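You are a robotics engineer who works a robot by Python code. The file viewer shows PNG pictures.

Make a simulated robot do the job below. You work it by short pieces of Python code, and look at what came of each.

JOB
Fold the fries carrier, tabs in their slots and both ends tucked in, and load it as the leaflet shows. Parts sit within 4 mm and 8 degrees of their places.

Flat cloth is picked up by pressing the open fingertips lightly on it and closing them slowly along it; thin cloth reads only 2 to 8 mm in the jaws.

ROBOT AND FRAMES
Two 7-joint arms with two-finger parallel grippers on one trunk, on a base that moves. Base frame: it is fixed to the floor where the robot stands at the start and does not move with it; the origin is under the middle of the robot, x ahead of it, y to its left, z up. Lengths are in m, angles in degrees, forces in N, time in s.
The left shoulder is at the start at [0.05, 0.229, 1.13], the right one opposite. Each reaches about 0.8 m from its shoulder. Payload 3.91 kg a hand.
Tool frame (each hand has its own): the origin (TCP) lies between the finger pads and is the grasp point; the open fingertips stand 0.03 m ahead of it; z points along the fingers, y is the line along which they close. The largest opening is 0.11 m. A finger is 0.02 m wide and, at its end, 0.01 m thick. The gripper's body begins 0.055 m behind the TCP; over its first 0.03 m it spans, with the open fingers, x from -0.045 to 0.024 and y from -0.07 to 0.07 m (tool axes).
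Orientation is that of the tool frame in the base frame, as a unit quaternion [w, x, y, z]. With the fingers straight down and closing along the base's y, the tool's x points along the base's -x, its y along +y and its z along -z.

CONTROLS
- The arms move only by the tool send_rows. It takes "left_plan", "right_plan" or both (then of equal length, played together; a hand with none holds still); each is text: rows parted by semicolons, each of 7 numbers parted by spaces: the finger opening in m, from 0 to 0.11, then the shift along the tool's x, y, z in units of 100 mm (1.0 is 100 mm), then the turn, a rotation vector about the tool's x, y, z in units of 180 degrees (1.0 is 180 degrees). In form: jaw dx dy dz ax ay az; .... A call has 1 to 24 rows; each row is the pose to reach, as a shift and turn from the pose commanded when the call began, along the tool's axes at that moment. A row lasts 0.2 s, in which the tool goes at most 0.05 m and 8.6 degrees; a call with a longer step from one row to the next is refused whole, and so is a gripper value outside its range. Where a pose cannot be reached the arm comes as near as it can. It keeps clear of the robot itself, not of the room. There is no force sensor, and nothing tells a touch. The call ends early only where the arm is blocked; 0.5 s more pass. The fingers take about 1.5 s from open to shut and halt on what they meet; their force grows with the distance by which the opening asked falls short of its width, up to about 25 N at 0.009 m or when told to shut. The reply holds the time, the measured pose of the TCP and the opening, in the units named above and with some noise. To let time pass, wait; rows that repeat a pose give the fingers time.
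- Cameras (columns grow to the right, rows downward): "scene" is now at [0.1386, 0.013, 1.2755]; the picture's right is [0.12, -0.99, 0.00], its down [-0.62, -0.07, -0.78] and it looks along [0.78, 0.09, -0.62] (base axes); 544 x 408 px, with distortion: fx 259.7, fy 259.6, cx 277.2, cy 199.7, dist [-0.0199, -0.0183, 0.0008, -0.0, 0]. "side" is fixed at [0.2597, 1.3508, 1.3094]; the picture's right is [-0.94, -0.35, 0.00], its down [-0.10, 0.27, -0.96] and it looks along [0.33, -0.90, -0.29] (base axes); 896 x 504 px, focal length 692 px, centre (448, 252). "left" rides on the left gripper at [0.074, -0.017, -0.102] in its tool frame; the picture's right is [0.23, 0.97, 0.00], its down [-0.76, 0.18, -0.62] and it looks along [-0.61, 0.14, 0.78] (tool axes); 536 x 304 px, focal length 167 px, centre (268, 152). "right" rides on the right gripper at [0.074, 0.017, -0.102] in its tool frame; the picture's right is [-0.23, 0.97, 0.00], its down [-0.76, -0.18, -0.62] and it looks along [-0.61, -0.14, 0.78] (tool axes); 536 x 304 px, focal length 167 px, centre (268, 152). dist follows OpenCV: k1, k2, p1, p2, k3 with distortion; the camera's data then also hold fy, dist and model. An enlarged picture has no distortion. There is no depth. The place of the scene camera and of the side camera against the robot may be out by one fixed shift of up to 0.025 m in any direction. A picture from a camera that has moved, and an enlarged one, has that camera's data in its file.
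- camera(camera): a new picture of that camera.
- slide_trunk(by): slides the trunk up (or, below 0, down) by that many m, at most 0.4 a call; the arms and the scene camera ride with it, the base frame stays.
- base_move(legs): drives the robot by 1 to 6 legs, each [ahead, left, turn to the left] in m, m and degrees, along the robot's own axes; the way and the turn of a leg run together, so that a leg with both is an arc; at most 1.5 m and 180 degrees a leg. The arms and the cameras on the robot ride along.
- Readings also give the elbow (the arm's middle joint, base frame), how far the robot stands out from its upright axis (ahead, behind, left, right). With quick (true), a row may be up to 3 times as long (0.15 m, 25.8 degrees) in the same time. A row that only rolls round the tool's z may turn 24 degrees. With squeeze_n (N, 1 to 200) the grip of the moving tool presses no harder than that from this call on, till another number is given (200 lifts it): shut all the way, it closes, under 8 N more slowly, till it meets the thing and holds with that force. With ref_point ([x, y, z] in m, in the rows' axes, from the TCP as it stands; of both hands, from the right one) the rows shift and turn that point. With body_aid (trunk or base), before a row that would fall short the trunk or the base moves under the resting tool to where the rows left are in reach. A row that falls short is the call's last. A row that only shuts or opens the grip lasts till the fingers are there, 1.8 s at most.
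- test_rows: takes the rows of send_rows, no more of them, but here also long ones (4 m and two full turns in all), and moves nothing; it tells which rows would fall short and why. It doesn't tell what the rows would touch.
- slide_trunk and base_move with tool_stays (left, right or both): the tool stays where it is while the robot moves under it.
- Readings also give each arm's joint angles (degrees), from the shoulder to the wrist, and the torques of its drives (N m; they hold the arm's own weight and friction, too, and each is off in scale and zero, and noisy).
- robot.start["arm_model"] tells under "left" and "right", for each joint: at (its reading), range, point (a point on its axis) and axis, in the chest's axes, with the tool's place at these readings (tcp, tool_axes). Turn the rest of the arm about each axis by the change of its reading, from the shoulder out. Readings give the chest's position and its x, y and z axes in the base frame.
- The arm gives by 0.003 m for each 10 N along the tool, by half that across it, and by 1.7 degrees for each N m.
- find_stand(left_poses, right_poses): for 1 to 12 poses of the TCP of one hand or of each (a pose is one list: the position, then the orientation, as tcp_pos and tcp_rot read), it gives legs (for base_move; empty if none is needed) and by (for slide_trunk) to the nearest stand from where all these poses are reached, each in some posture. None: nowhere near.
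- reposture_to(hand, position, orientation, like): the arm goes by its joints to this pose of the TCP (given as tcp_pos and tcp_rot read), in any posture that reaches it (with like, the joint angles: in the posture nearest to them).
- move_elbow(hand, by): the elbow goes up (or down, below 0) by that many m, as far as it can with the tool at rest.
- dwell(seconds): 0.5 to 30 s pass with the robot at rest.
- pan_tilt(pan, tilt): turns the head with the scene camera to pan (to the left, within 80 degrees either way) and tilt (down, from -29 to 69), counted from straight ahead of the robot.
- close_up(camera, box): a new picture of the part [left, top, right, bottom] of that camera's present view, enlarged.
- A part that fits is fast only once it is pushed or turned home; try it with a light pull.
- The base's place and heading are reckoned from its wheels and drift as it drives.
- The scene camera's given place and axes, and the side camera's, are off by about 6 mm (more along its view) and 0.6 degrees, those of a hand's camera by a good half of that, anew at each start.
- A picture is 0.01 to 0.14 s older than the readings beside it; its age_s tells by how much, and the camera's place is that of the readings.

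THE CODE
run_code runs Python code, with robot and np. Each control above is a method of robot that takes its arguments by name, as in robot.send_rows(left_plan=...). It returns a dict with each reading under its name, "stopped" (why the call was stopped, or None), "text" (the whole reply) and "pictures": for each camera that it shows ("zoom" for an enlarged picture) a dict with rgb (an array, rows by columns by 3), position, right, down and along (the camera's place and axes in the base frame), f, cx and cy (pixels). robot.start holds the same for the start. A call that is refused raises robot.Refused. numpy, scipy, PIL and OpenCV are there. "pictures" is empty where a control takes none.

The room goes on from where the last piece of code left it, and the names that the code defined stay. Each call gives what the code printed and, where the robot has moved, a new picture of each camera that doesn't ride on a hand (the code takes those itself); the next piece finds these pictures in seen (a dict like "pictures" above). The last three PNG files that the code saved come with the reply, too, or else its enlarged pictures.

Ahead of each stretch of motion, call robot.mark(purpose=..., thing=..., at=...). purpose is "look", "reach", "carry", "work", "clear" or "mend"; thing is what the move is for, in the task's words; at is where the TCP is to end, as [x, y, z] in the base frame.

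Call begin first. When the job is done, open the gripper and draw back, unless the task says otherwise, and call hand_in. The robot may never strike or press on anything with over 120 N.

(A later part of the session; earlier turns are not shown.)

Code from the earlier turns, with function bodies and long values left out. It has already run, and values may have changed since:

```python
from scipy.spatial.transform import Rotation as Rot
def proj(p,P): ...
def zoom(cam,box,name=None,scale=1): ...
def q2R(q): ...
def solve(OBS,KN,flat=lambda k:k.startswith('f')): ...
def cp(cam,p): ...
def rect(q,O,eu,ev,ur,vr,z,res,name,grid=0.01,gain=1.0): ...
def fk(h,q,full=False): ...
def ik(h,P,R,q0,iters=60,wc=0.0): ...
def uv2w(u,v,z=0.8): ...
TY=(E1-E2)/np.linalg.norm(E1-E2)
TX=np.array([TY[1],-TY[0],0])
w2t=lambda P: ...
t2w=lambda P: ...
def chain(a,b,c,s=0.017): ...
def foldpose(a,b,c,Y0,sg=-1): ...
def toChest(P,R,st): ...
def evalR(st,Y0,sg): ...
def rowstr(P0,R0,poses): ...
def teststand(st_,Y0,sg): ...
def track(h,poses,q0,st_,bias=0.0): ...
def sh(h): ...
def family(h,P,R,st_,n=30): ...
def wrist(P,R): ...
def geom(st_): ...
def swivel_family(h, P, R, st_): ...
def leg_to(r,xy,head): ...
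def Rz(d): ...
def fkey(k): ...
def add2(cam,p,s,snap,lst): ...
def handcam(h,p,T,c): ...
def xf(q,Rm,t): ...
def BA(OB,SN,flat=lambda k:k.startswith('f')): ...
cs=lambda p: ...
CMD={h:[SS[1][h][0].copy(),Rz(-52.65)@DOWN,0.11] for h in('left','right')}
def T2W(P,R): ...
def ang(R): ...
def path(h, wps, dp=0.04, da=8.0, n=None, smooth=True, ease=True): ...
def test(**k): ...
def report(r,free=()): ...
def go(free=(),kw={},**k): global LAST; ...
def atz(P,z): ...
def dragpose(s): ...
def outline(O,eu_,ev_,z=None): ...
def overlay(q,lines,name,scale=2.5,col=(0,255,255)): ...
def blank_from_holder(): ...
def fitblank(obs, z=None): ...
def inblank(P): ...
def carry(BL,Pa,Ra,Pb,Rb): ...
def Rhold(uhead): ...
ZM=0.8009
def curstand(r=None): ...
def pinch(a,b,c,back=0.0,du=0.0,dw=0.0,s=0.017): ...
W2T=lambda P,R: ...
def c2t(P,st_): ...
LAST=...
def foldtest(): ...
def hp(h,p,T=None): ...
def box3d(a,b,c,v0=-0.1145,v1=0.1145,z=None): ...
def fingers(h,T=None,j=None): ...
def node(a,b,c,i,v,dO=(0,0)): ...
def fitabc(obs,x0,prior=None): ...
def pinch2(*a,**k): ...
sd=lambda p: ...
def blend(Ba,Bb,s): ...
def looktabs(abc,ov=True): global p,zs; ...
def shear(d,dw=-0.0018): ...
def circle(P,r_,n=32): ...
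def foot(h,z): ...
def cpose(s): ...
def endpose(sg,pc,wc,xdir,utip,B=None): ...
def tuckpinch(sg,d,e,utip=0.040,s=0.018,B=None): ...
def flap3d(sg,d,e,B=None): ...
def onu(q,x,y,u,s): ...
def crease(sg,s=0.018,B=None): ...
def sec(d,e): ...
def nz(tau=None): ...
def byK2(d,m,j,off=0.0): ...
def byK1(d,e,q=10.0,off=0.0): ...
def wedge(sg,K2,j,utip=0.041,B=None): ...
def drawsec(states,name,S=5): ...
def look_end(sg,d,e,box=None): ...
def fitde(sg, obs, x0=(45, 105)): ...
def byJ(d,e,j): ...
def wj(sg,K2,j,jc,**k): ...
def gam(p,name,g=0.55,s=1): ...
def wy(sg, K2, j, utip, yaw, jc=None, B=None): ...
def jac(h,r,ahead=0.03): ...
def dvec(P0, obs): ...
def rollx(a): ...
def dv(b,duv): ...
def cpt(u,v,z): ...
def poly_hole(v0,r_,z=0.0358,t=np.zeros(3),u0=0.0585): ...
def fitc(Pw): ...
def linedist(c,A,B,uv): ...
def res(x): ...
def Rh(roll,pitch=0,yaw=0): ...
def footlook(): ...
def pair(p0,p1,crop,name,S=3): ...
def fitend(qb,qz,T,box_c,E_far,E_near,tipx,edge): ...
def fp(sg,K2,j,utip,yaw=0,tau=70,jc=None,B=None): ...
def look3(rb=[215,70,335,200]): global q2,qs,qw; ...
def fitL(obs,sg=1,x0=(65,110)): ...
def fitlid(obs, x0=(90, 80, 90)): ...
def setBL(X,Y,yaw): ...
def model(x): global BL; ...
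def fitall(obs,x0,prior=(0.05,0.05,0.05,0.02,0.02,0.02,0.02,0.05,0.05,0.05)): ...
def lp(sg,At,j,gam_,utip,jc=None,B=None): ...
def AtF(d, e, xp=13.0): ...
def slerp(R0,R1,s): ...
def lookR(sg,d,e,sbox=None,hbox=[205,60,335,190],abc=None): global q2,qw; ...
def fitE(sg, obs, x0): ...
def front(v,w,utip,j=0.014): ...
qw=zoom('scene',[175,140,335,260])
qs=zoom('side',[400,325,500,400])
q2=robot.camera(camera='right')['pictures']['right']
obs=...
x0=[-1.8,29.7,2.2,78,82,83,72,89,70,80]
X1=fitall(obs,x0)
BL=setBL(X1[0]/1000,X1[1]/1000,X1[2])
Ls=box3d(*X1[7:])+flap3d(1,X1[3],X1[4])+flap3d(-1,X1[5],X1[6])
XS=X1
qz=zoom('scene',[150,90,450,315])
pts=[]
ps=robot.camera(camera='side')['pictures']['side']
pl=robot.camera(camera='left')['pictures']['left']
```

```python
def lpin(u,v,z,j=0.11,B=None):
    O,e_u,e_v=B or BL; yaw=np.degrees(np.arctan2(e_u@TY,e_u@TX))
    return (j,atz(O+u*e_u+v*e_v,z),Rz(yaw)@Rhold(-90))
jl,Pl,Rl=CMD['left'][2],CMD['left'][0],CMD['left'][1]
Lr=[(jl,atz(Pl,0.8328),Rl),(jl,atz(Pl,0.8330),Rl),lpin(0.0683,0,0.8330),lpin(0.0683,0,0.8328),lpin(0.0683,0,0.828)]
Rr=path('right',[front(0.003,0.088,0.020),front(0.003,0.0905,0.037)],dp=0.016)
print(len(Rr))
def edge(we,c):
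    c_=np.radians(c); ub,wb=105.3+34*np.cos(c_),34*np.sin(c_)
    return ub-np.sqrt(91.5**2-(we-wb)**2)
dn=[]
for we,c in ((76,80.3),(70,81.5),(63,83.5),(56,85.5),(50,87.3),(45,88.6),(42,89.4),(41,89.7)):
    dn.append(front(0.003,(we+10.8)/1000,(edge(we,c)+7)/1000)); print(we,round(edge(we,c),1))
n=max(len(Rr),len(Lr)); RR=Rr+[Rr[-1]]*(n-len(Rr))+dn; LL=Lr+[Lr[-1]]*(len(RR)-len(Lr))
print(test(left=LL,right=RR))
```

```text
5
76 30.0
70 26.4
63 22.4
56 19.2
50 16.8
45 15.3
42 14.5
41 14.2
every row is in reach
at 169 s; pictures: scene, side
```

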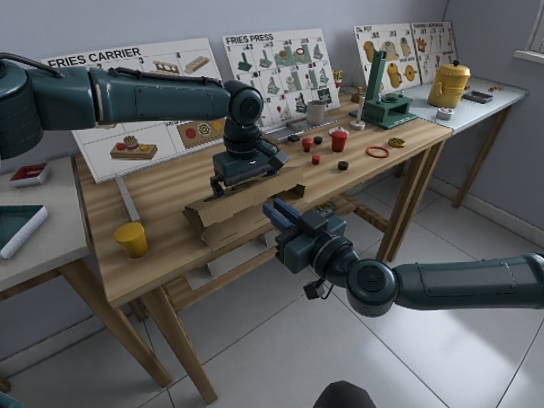

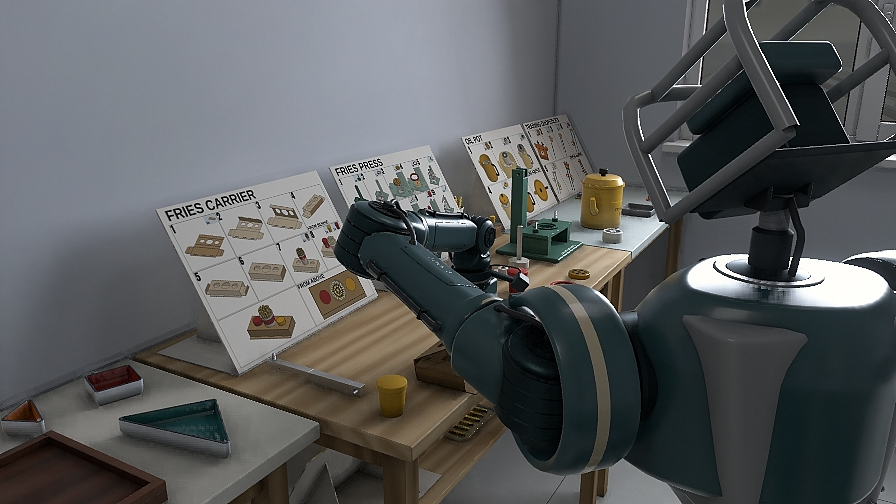

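```python
Rr=path('right',[front(0.003,0.090,0.018),front(0.003,0.092,0.037)],dp=0.016)
dn=[front(0.003,0.090,0.038)]+dn
RR=Rr+dn; LL=Lr+[Lr[-1]]*(len(RR)-len(Lr))
robot.mark(purpose='mend',thing='fries carrier top: fold it down again, tabs over their slots',at=[float(x) for x in RR[-1][1]])
r=go(left=LL,right=RR)
look3(rb=[130,30,430,270])
ql=zoom('left',[0,0,536,200]); gam(ql,'c.png',0.8,2.5)
```

```text
left at [0.0646 0.0371 0.8322] err mm [0.  1.7 4.2] deg [ 0.02 -0.23 -0.11] open 0.1098 q [106.9, 25.1, -114.7, 79.1, 108.7, -76.6, 93.4] tq [14.6, -0.54, 5.35, -0.18, 0.4, 0.59, 0.13]
right at [-0.0136  0.0367  0.8534] err mm [-1.   0.7  0.7] deg [-0.06 -0.25 -0.18] open 0.0133 q [73.0, 24.9, -102.0, 110.5, 146.3, 45.9, -73.2] tq [11.36, -1.05, 5.32, 2.88, -0.61, -0.02, -0.12]
t 171.9 chest [0.1641, 0.6607, 1.0096] stopped None ["left joints allow a turn about the tool's z of: [260.0, -80.0]", "right joints allow a turn about the tool's z of: [290.0, -140.0]"]
at 172 s; pictures: scene, side, a.png, b.png, c.png
```

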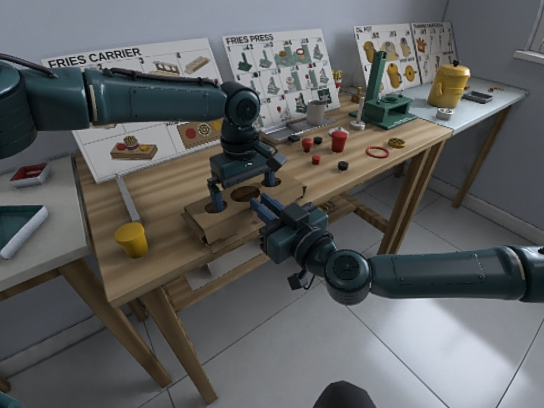

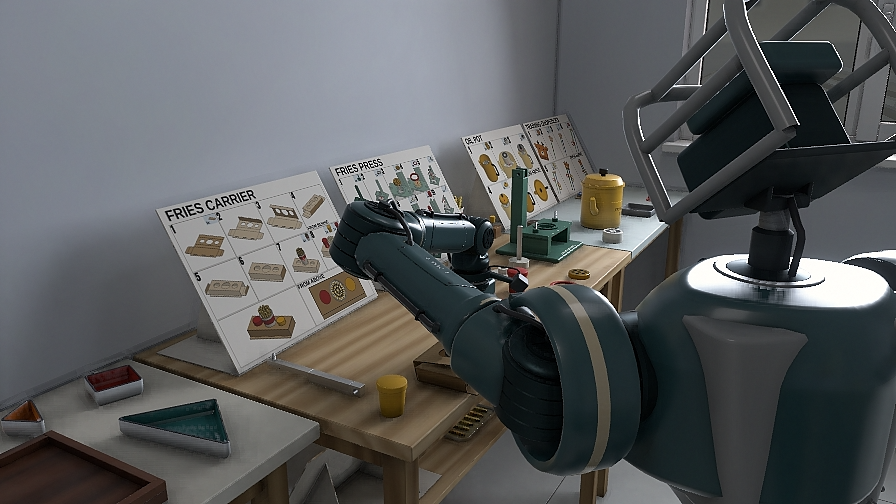

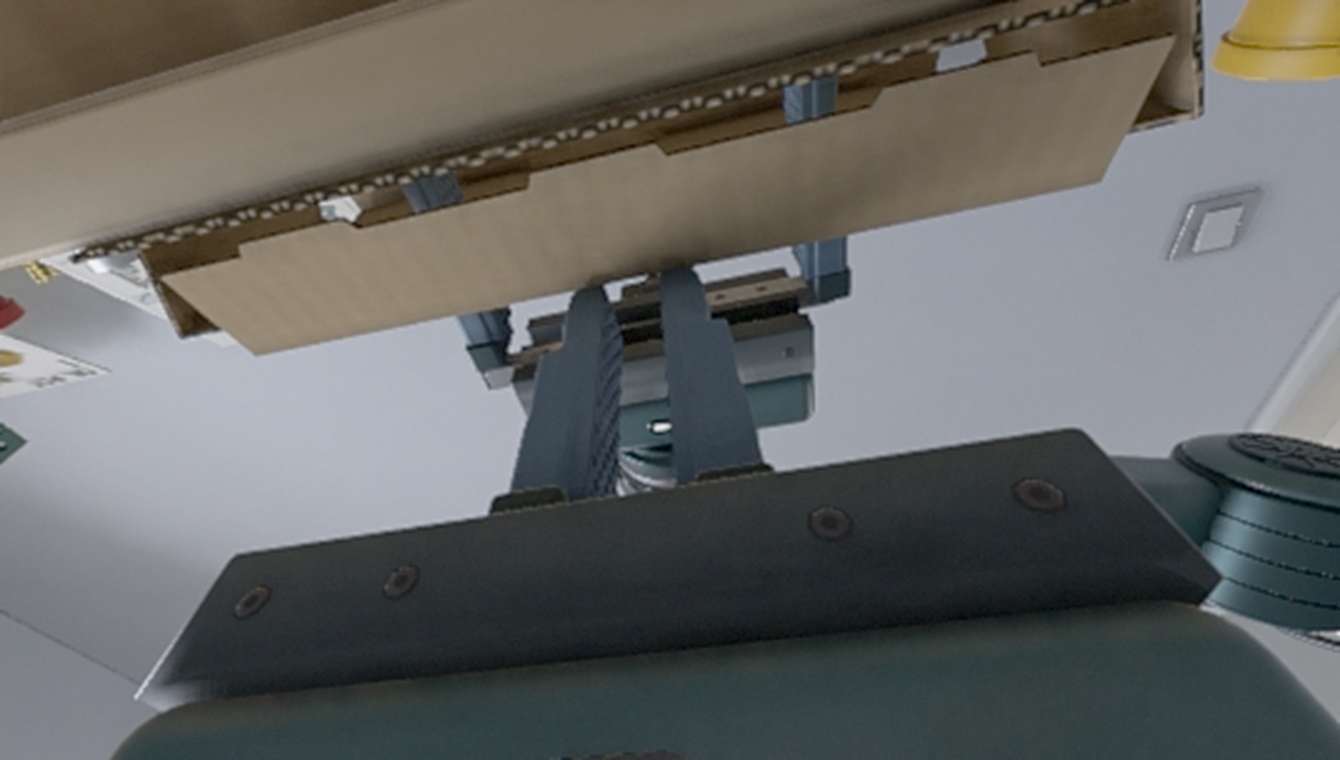

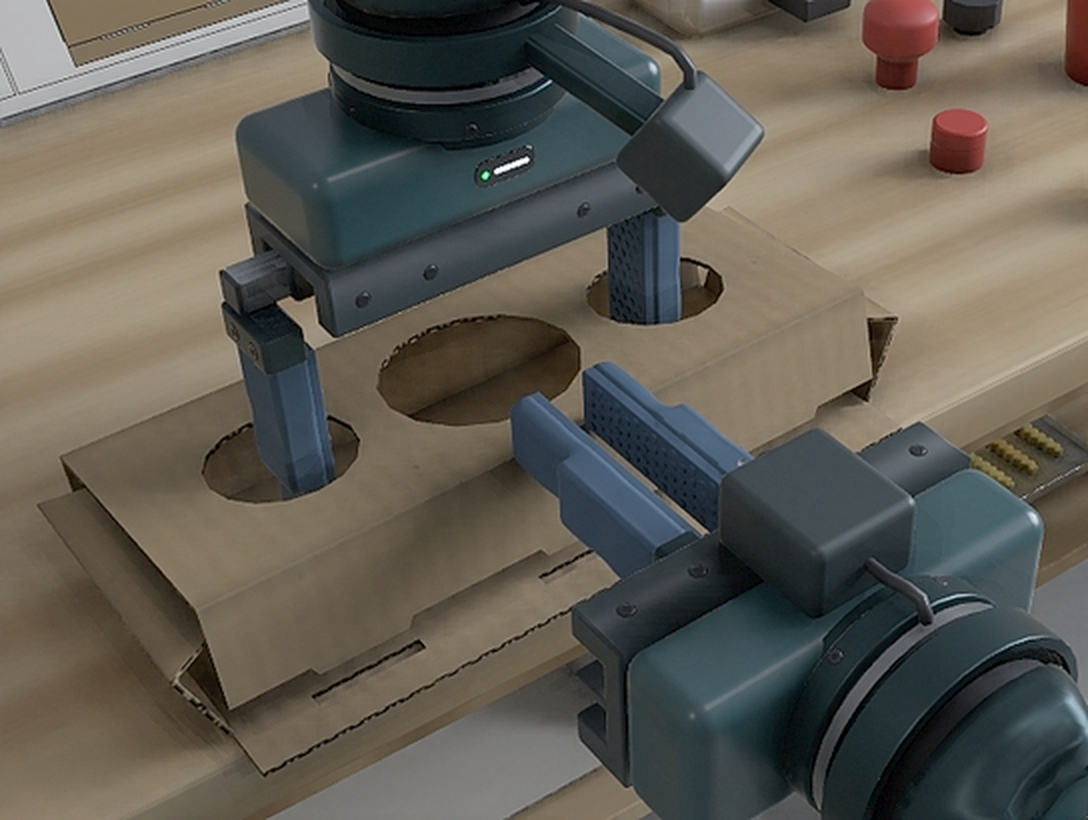

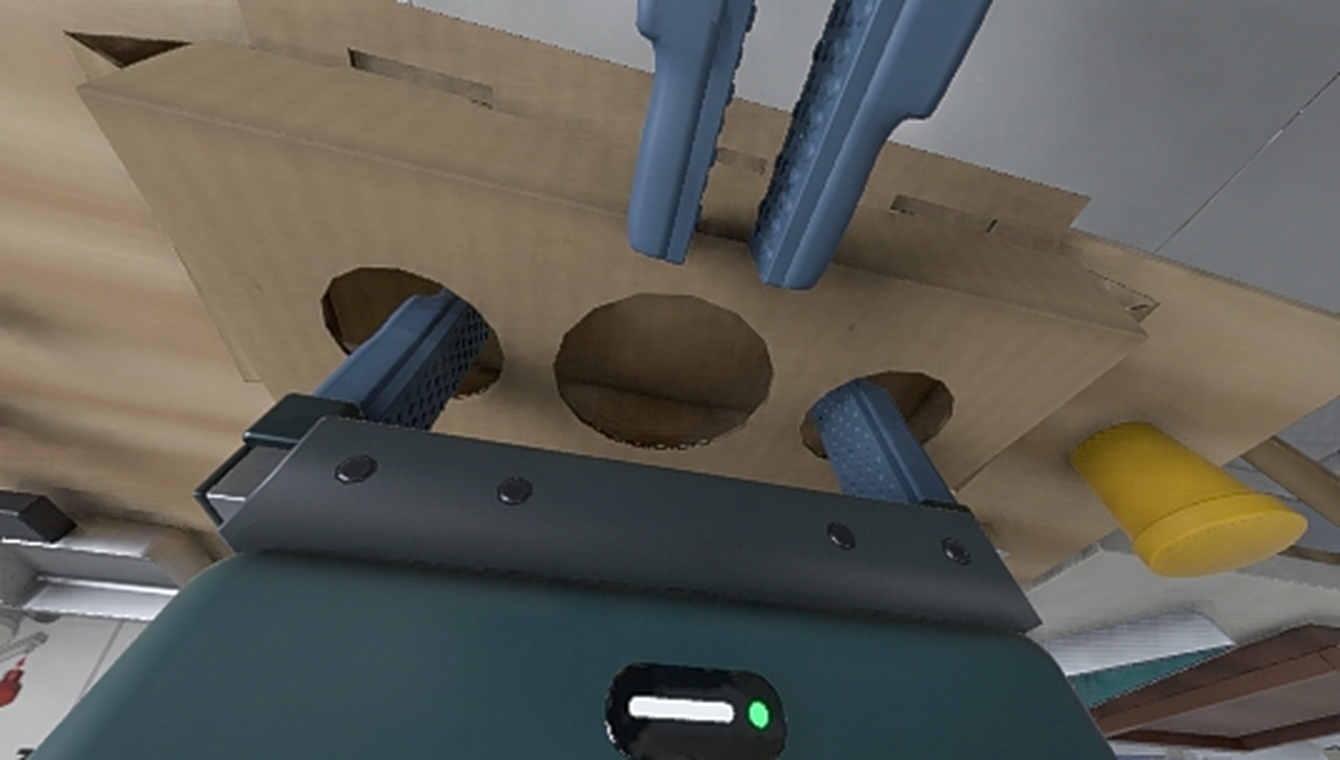

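```python
def TL(h): return (np.array(LAST[h+'_tcp_pos']),q2R(LAST[h+'_tcp_rot']))
obs=[(cs(qw),2,1.0,[('bL',0,(265,775)),('bR',0,(902,428)),('L',1,(172,682)),('L',4,(38,505)),('R',0,(869,398)),('R',1,(897,317)),('bL',2,(61,457)),('bL',3,(196,610)),('bL',4,(228,712)),('bR',3,(863,288)),('bR',4,(872,378))]),
     (hp('right',q2),2.5,0.7,[('bL',3,(1102,183)),('bL',4,(1173,35)),('bR',3,(257,354)),('bR',4,(162,275)),('L',1,(1199,115)),('R',1,(181,336)),('bR',0,(74,258))]),
     (hp('left',ql,(atz(CMD['left'][0],0.8318),CMD['left'][1])),2.5,0.5,[('bL',3,(1143,336)),('bR',3,(80,87)),('bL',0,(1088,197)),('L',1,(1158,303)),('R',1,(66,32)),('R',4,(246,381))])]
X2=fitall(obs,[-3.7,33.3,2,68,100,77,95,90,85,88])
qa=zoom('scene',[195,205,255,250]); gam(qa,'a.png',0.7,2)
gam(qs,'c.png',0.5,1.3)
qb=zoom('left',[80,0,240,90]); gam(qb,'b.png',0.9,2.5)
BLn=setBL(X2[0]/1000,X2[1]/1000,X2[2]); B0=BL; BL=BLn
for P in box3d(*X2[7:])[1]: print(inblank(P).round(1),round((P[2]-ZM)*1000,1))
print(inblank(LAST['left_tcp_pos']),inblank(LAST['right_tcp_pos']),inblank(CMD['right'][0]))
```

```text
XYyaw [-4.56 34.27  2.19] L [ 67.8 100. ] R [71.1 95. ] abc [81.7 98.4 76.1]
res [-0.7 -1.7 -0.9 -1.3  0.5 -1.2 -0.6 -1.8 -1.6  1.5 -1.2 -0.4 -1.  -1.1  0.4 -0.1  0.9 -2.3 -1.1  0.2 -0.6 -1.5 -0.1 -1.3  1.5 -1.2 -1.9  0.2 -2.2
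  0.4  1.5 -0.4 -1.   1.1 -3.   0.9  2.9  0.3 -0.7  0.8  2.2  0.   2.9 -0.3 -0.8 -0.1  0.4  1.2]
[ -0.  114.5] 0.0
[105.3 114.5] 0.0
[113.4 114.5] 33.0
[ 22.4 114.5] 41.7
[ 15.  114.5] 11.6
[69.2548  0.1963] [-8.8927  2.7592] [-7.879   2.0484]
at 172 s; pictures: a.png, c.png, b.png
```

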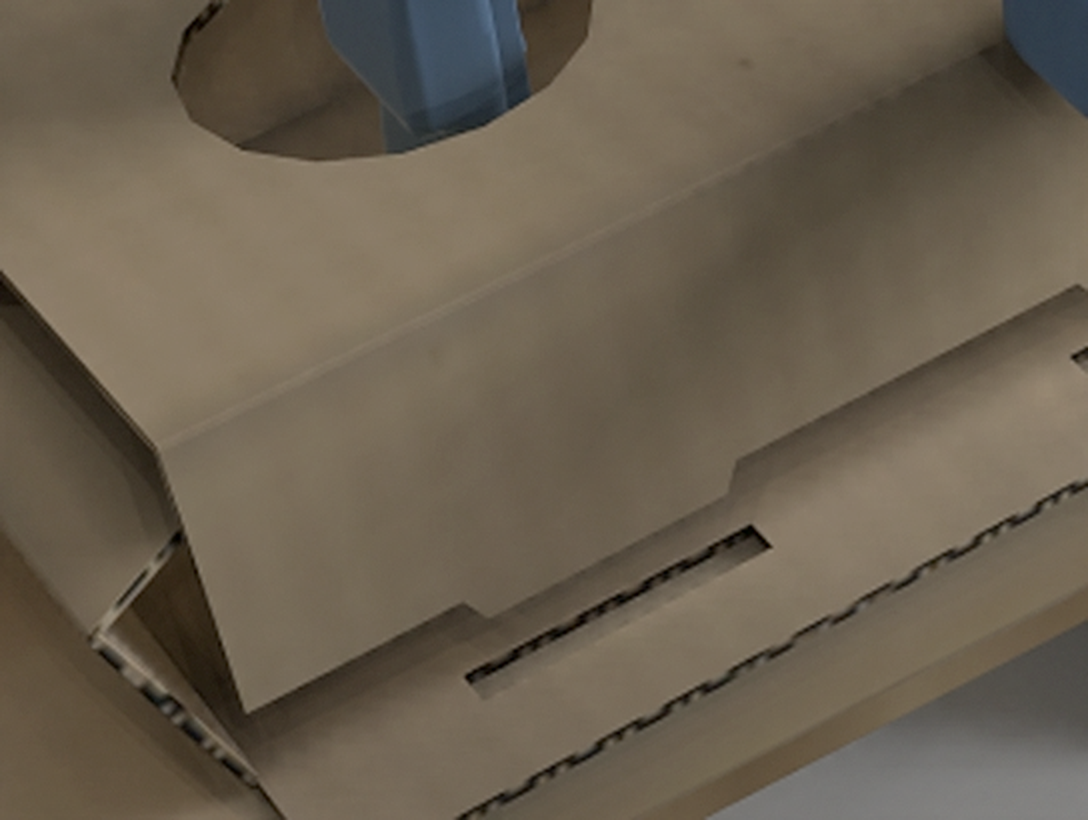

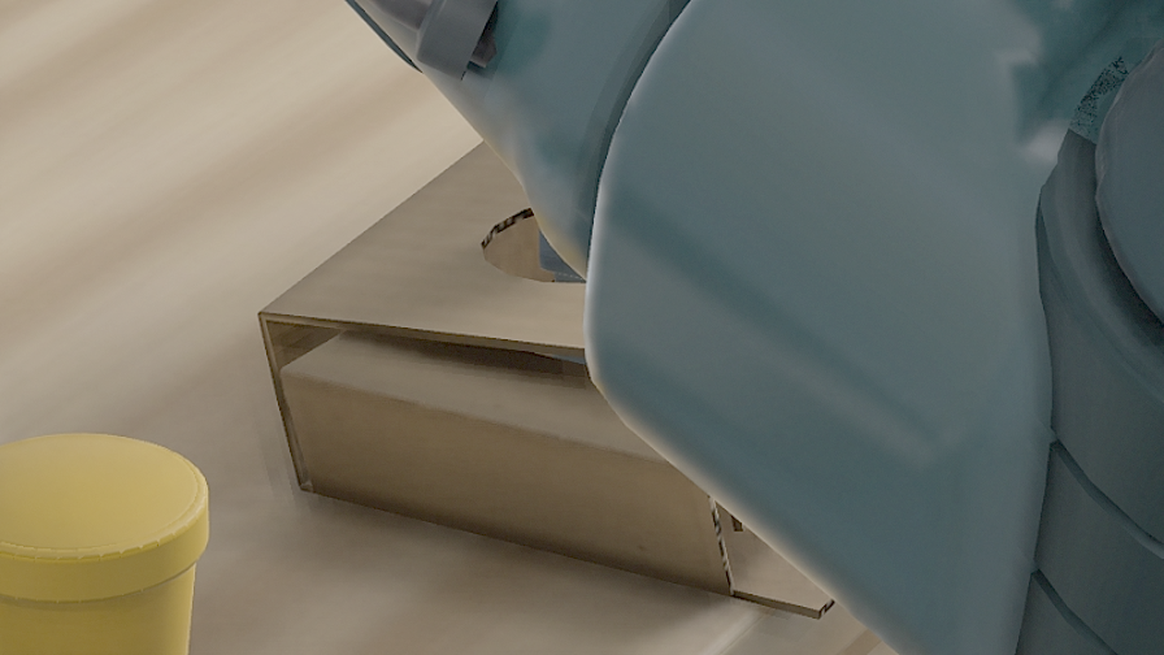

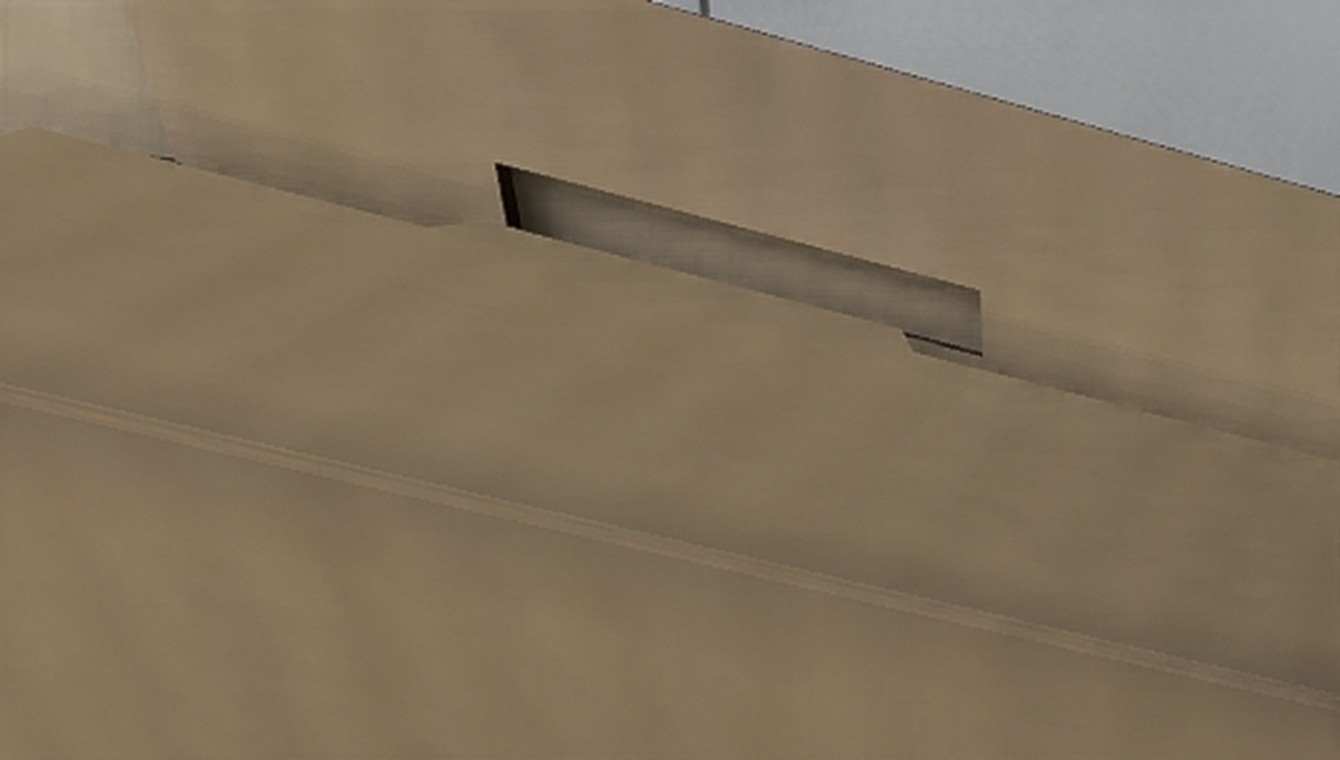

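```python
XS=X2
def lgrip(u,w,tilt,j=0.085,v=0,s=2.0):
    O,e_u,e_v=BL; yaw=np.degrees(np.arctan2(e_u@TY,e_u@TX)); Q=Rot.from_rotvec(e_v*np.radians(tilt)).as_matrix()
    G=atz(O,ZM)+u/1000*e_u+v/1000*e_v+[0,0,w/1000]
    return (j,G+Q@np.array([0,0,s/1000]),Q@Rz(yaw)@Rhold(-90))
def frontp(v,w,utip,pitch,j=0.014):
    O,e_u,e_v=BL; Q=Rot.from_rotvec(e_v*np.radians(pitch)).as_matrix(); R=Q@front(0,0,0)[2]
    K=atz(O,ZM)+(v*e_v+utip*e_u+np.array([0,0,w]))/1000
    return (j,K-R@np.array([0.01,0,0.03]),R)
a0=(0.11,atz(CMD['left'][0],0.8345),CMD['left'][1])
LL=[a0,lgrip(67.9,37.4,4.0,0.11),lgrip(67.9,37.4,5.5,0.11),lgrip(67.9,37.4,5.5,0.0)]
print(test(left=LL))
robot.mark(purpose='mend',thing='fries carrier top: take hold at the holes to pull it square',at=[float(x) for x in LL[-1][1]])
r=go(left=LL,kw=dict(squeeze_n=20))
look3(rb=[130,30,430,270])
ql=zoom('left',[0,0,536,200]); gam(ql,'c.png',0.8,2.5)
```

```text
every row is in reach
left at [0.0626 0.038  0.8406] err mm [-0.9  1.1  0.3] deg [-0.02  0.01 -0.21] open 0.0929 q [105.7, 26.1, -112.1, 76.3, 113.2, -79.2, 89.9] tq [19.37, -0.33, 7.64, 0.04, 0.74, -0.16, 0.05]
right at [-0.0131  0.0373  0.8531] err mm [-0.6  1.2  0.4] deg [ 0.01 -0.08  0.06] open 0.0139 q [73.0, 24.9, -102.0, 110.6, 146.4, 45.8, -73.2] tq [12.93, 0.76, 6.23, 2.02, -0.5, 0.26, -0.08]
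t 174.0 chest [0.1644, 0.6616, 1.0097] stopped None ["left joints allow a turn about the tool's z of: [260.0, -90.0]"]
at 174 s; pictures: scene, side, a.png, b.png, c.png
```

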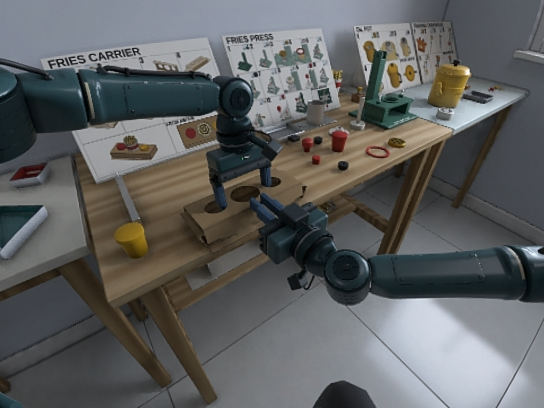

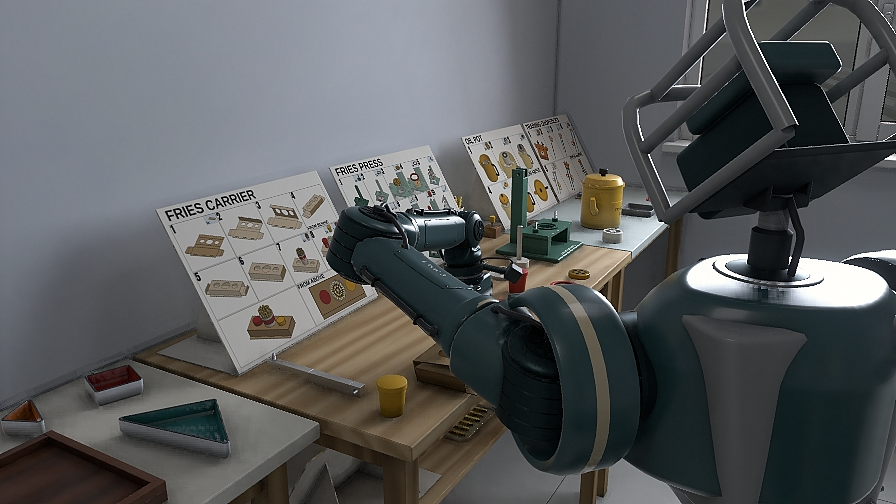

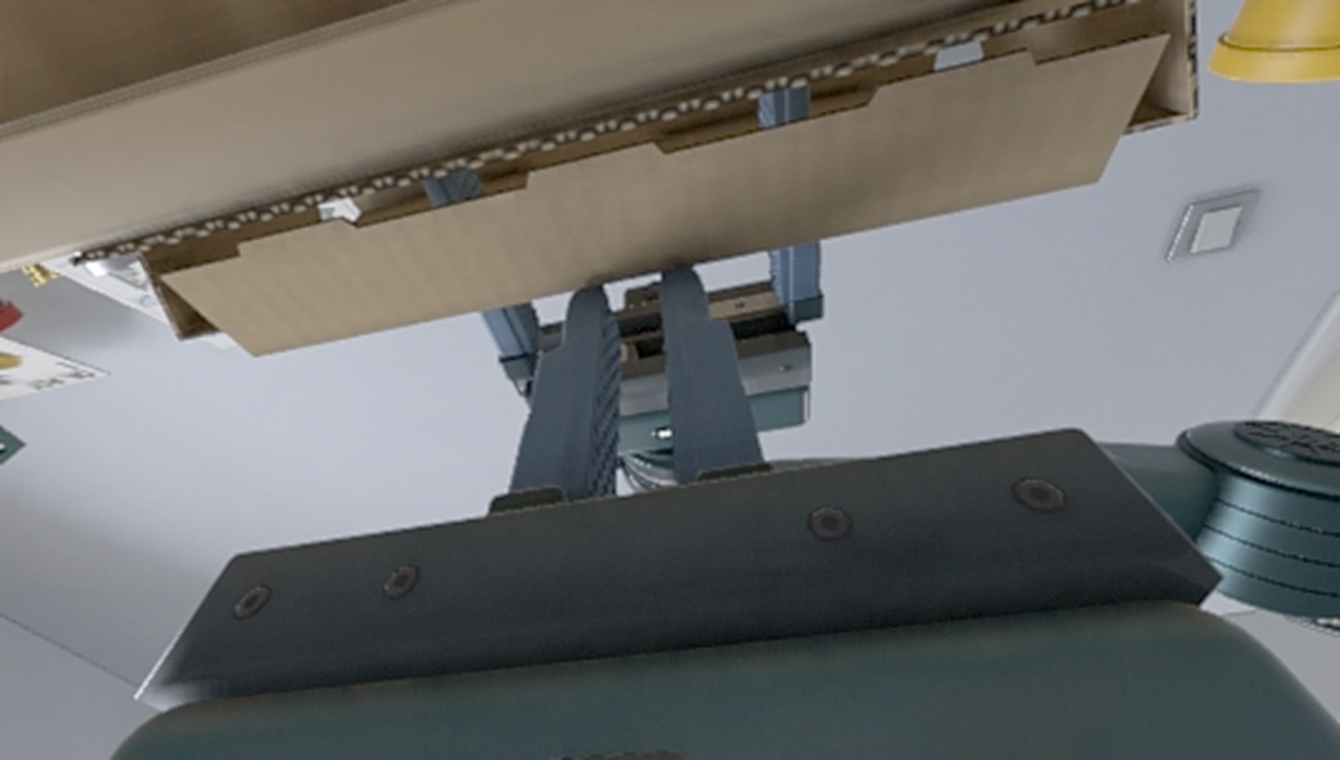

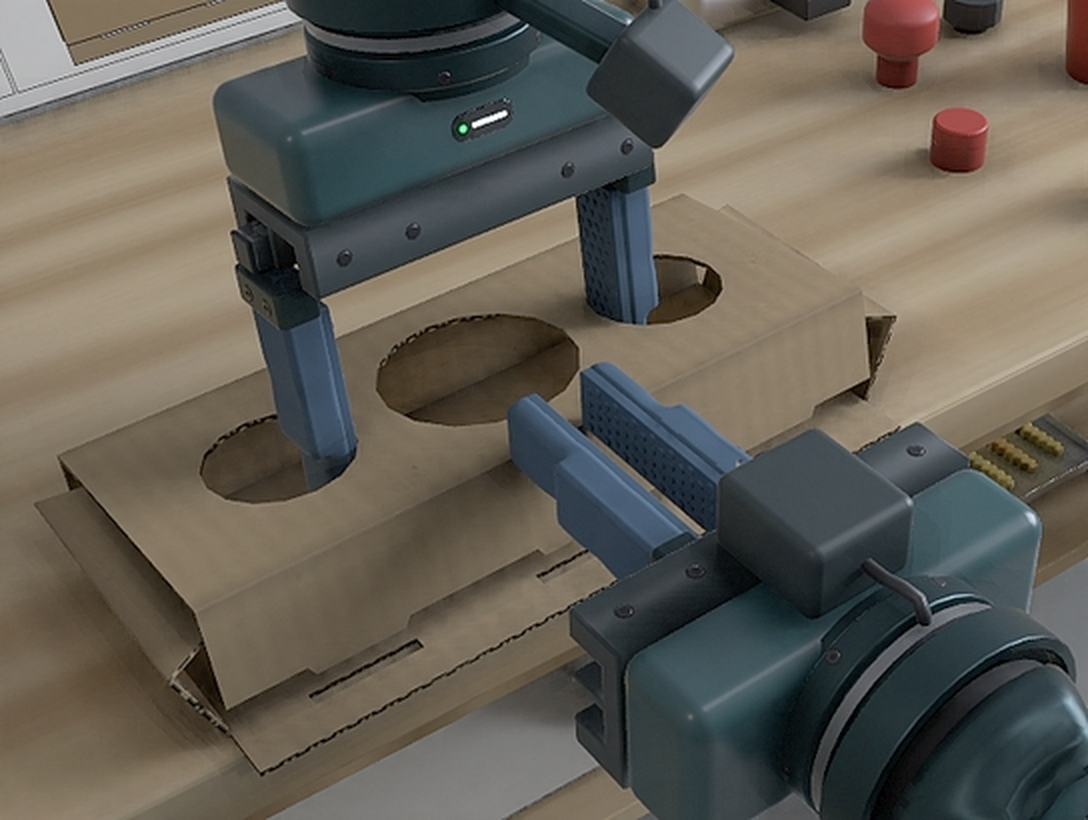

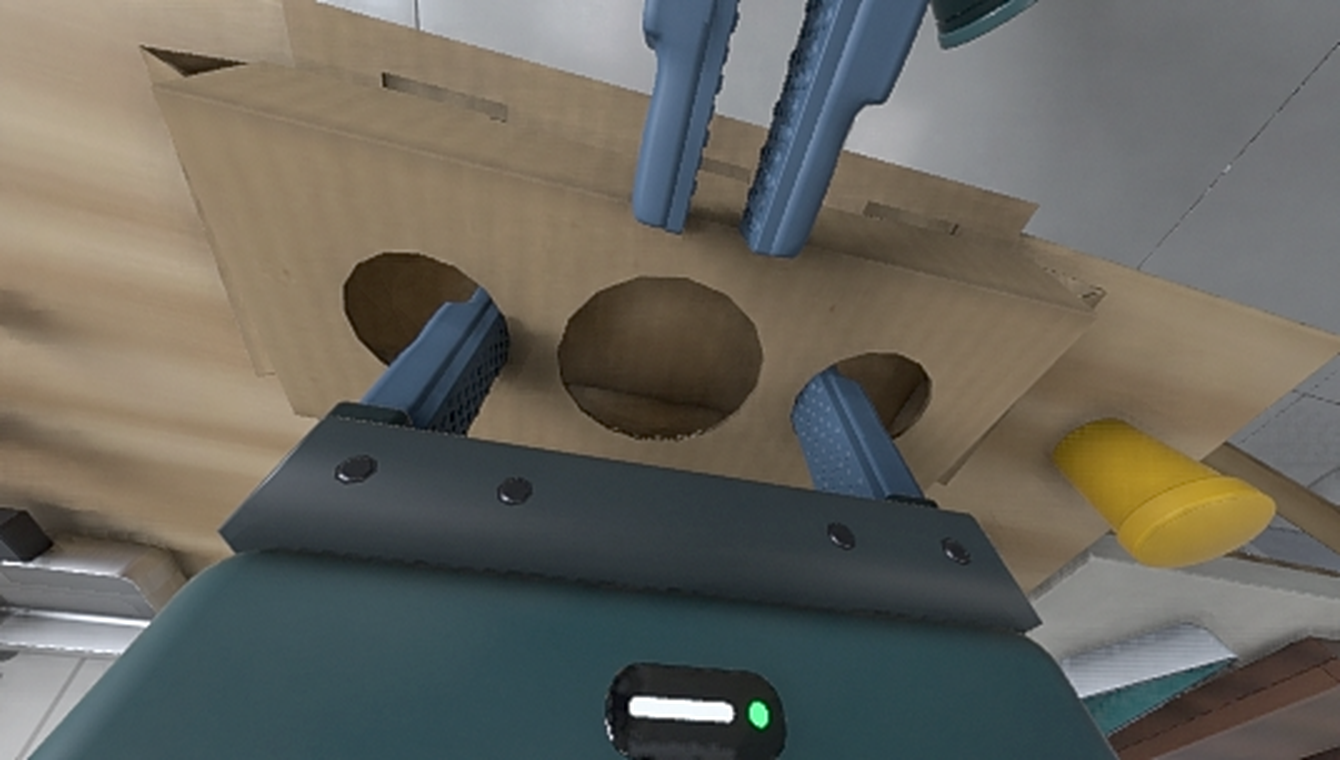

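```python
RR=[frontp(2,42.3,17,0),frontp(2,39,9.5,1),frontp(2,24,8.5,3),frontp(2,9,8.5,5),frontp(2,1,8.5,5),frontp(2,-4.5,8.5,5)]
hold=(0.0,CMD['left'][0],CMD['left'][1])
LL=[hold]*len(RR)+[lgrip(66.5,37.4,5.3,0.0),lgrip(63.5,37.2,4.6,0.0),lgrip(60.8,36.8,3.8,0.0),lgrip(59.3,36.5,3.2,0.0)]
RR=RR+[RR[-1]]*(len(LL)-len(RR))
print(test(left=LL,right=RR))
robot.mark(purpose='mend',thing='fries carrier: pin the front strip and draw the top square, tabs over their slots',at=[float(x) for x in RR[-1][1]])
r=go(left=LL,right=RR)
look3(rb=[130,30,430,270])
ql=zoom('left',[0,0,536,200]); gam(ql,'a.png',0.8,2.5)
```

```text
every row is in reach
left at [0.0542 0.0374 0.8391] err mm [-0.6  0.9 -0.3] deg [ 0.03 -0.1  -0.09] open 0.0928 q [106.7, 25.7, -112.8, 79.2, 111.1, -78.0, 93.2] tq [18.12, -0.86, 7.23, -0.27, 0.72, -0.02, 0.02]
right at [-0.0251  0.0367  0.8133] err mm [0.  1.2 4.3] deg [-0.12 -1.04  0.2 ] open 0.0136 q [70.8, 26.0, -104.4, 110.2, 146.1, 44.7, -73.6] tq [7.67, 0.78, 1.43, 1.28, 0.71, -0.4, -0.11]
t 176.3 chest [0.1641, 0.662, 1.0098] stopped None ["left joints allow a turn about the tool's z of: [260.0, -90.0]", "right joints allow a turn about the tool's z of: [290.0, -140.0]"]
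at 176 s; pictures: scene, side, b.png, c.png, a.png
```

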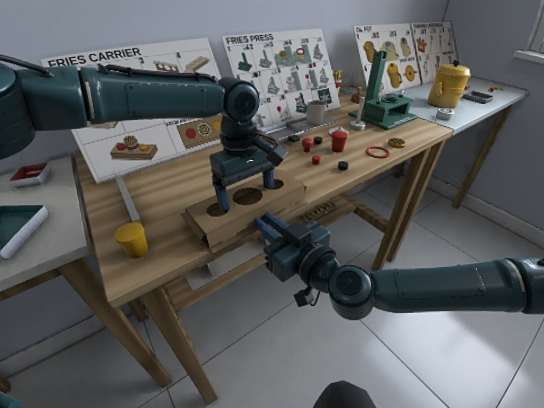

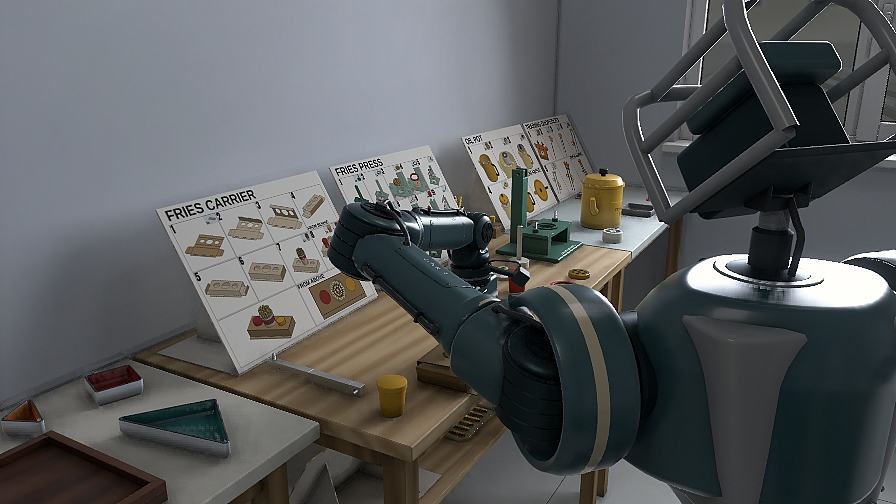

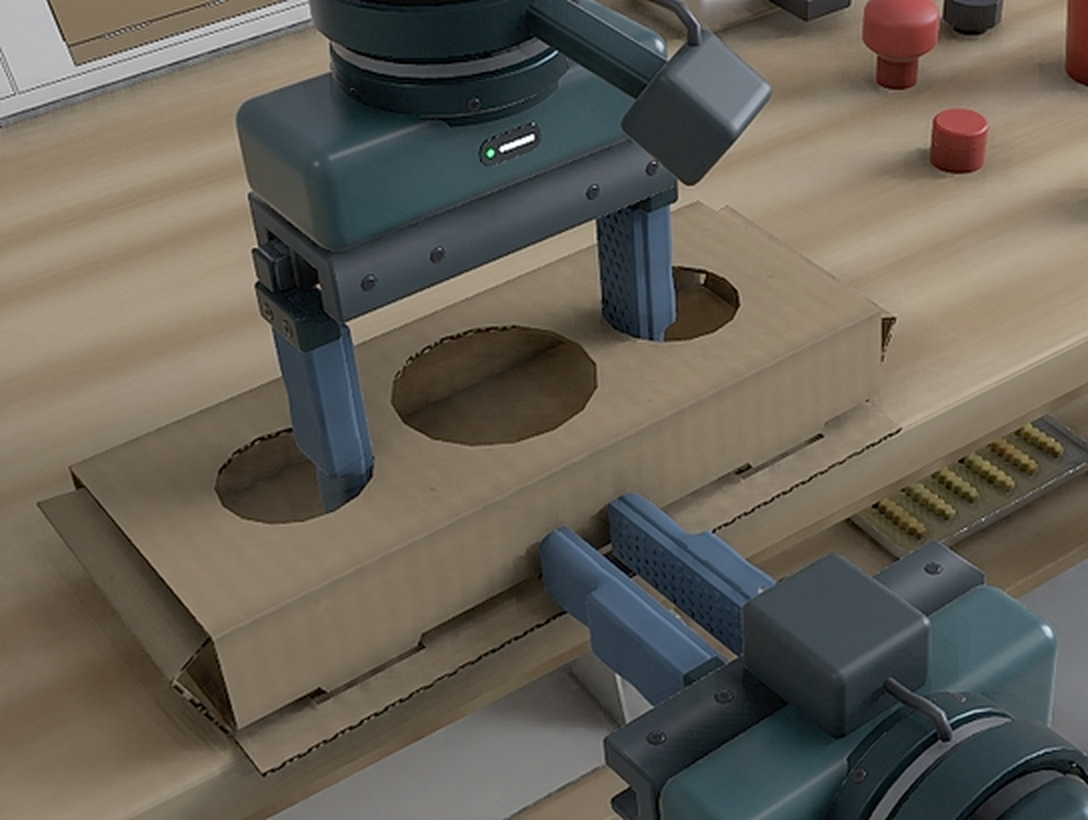

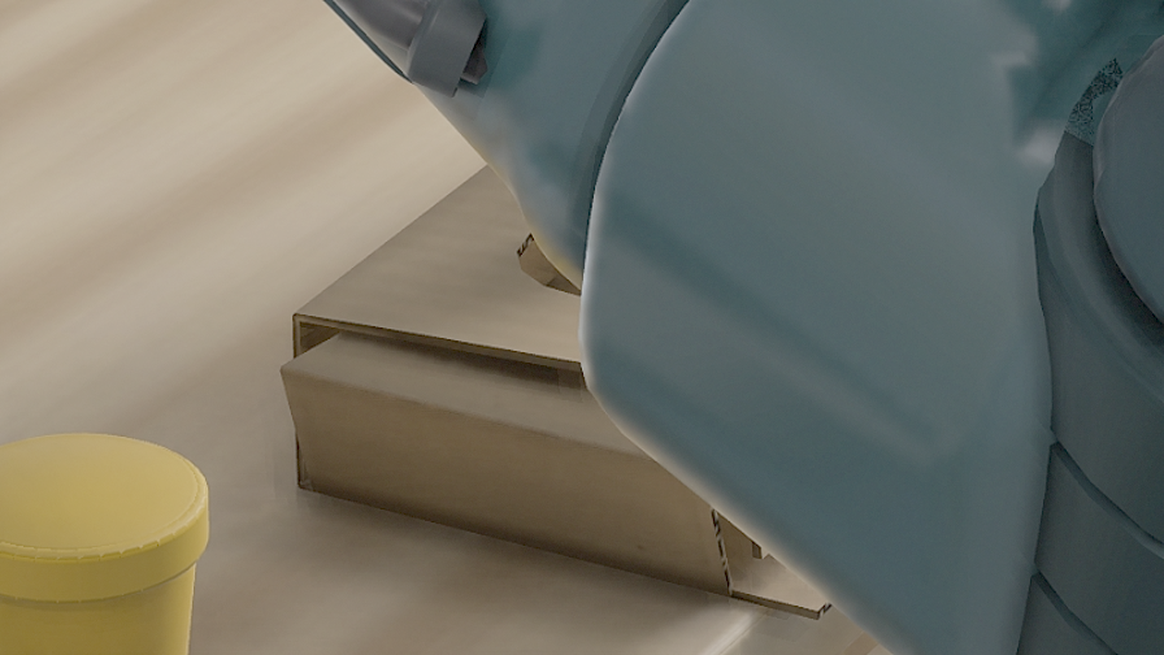

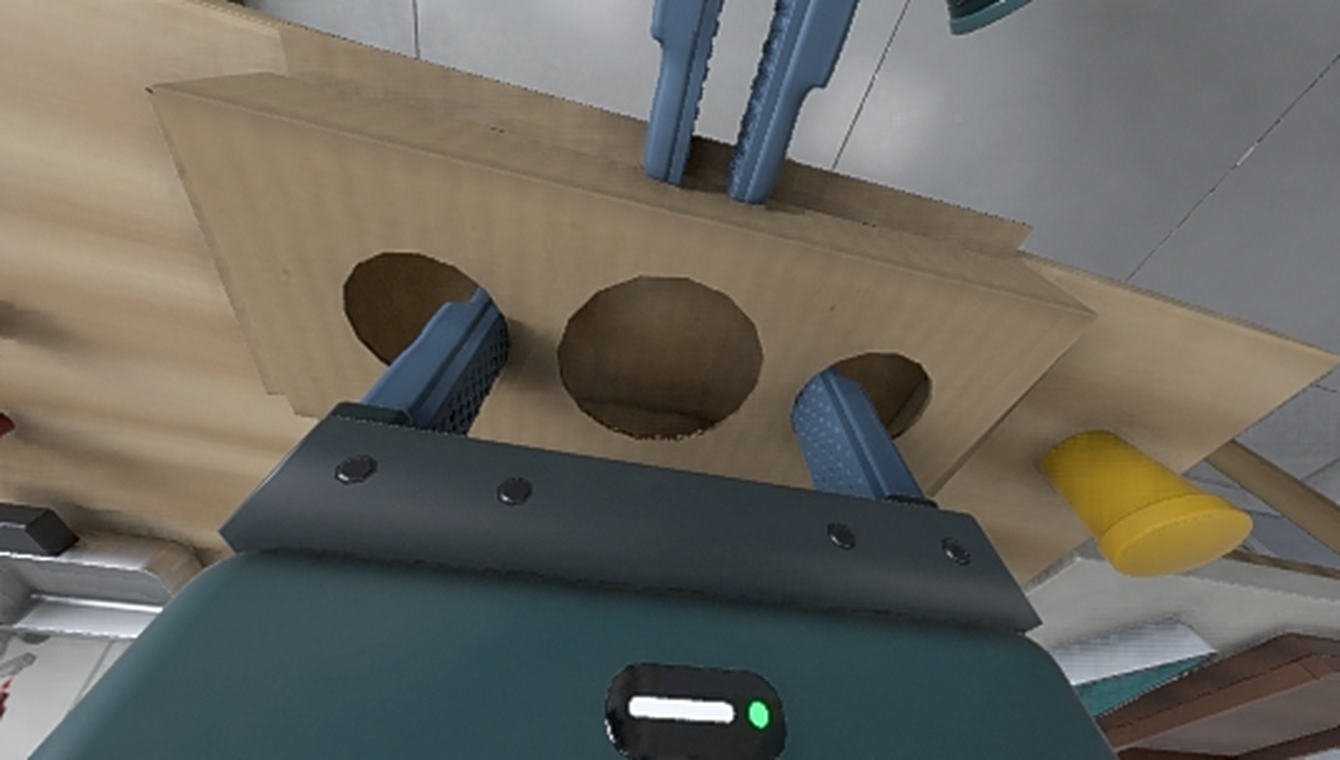

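```python
obs=[(cs(qw),2,1.0,[('bL',0,(264,775)),('bR',0,(901,429)),('L',1,(172,682)),('L',4,(38,504)),('R',1,(896,317)),('bL',2,(70,468)),('bL',3,(214,641)),('bL',4,(236,730)),('bR',3,(883,308)),('bR',2,(697,201))]),
     (sd(qs),1.3,0.5,[('bL',1,(302,487)),('bL',2,(295,317)),('L',0,(730,593)),('bL',0,(820,614)),('L',4,(281,369))]),
     (hp('left',ql),2.5,0.5,[('bL',3,(1097,315)),('bR',3,(152,90)),('bL',0,(1032,227)),('bR',2,(295,413)),('R',4,(267,391)),('bR',4,(268,74))])]
X3=fitall(obs,[-4.6,34.3,2.2,68,100,71,95,88,88,88])
B0=BL; BL=setBL(X3[0]/1000,X3[1]/1000,X3[2])
for P in box3d(*X3[7:])[1]: print(inblank(P).round(1),round((P[2]-ZM)*1000,1))
BL=B0
qa=zoom('scene',[200,215,245,249]); gam(qa,'a.png',0.7,2)
qb=zoom('scene',[275,185,320,219]); gam(qb,'b.png',0.7,2)
qc=zoom('left',[100,0,250,85]); gam(qc,'c.png',0.9,2.5)
```

```text
XYyaw [-5.56 34.65  2.16] L [ 68. 100.] R [71.5 95. ] abc [88.3 88.7 88.8]
res [ 0.1 -0.1  0.5 -0.8  0.8  0.2 -0.3 -0.3  0.1  0.5 -0.5 -0.2 -0.1 -0.1  0.9 -0.8 -2.   1.6  0.2 -0.  -0.7 -0.6  0.1 -0.3  1.7  0.2 -1.   0.  -0.8
  0.1  1.1  0.1 -0.4 -1.   1.7 -0.5 -0.4  0.5 -0.2  0.8 -0.3 -0. ]
[  0.  114.5] 0.0
[105.3 114.5] 0.0
[106.  114.5] 34.0
[ 14.6 114.5] 37.9
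[ 12.3 114.5] 7.0
at 176 s; pictures: a.png, b.png, c.png
```

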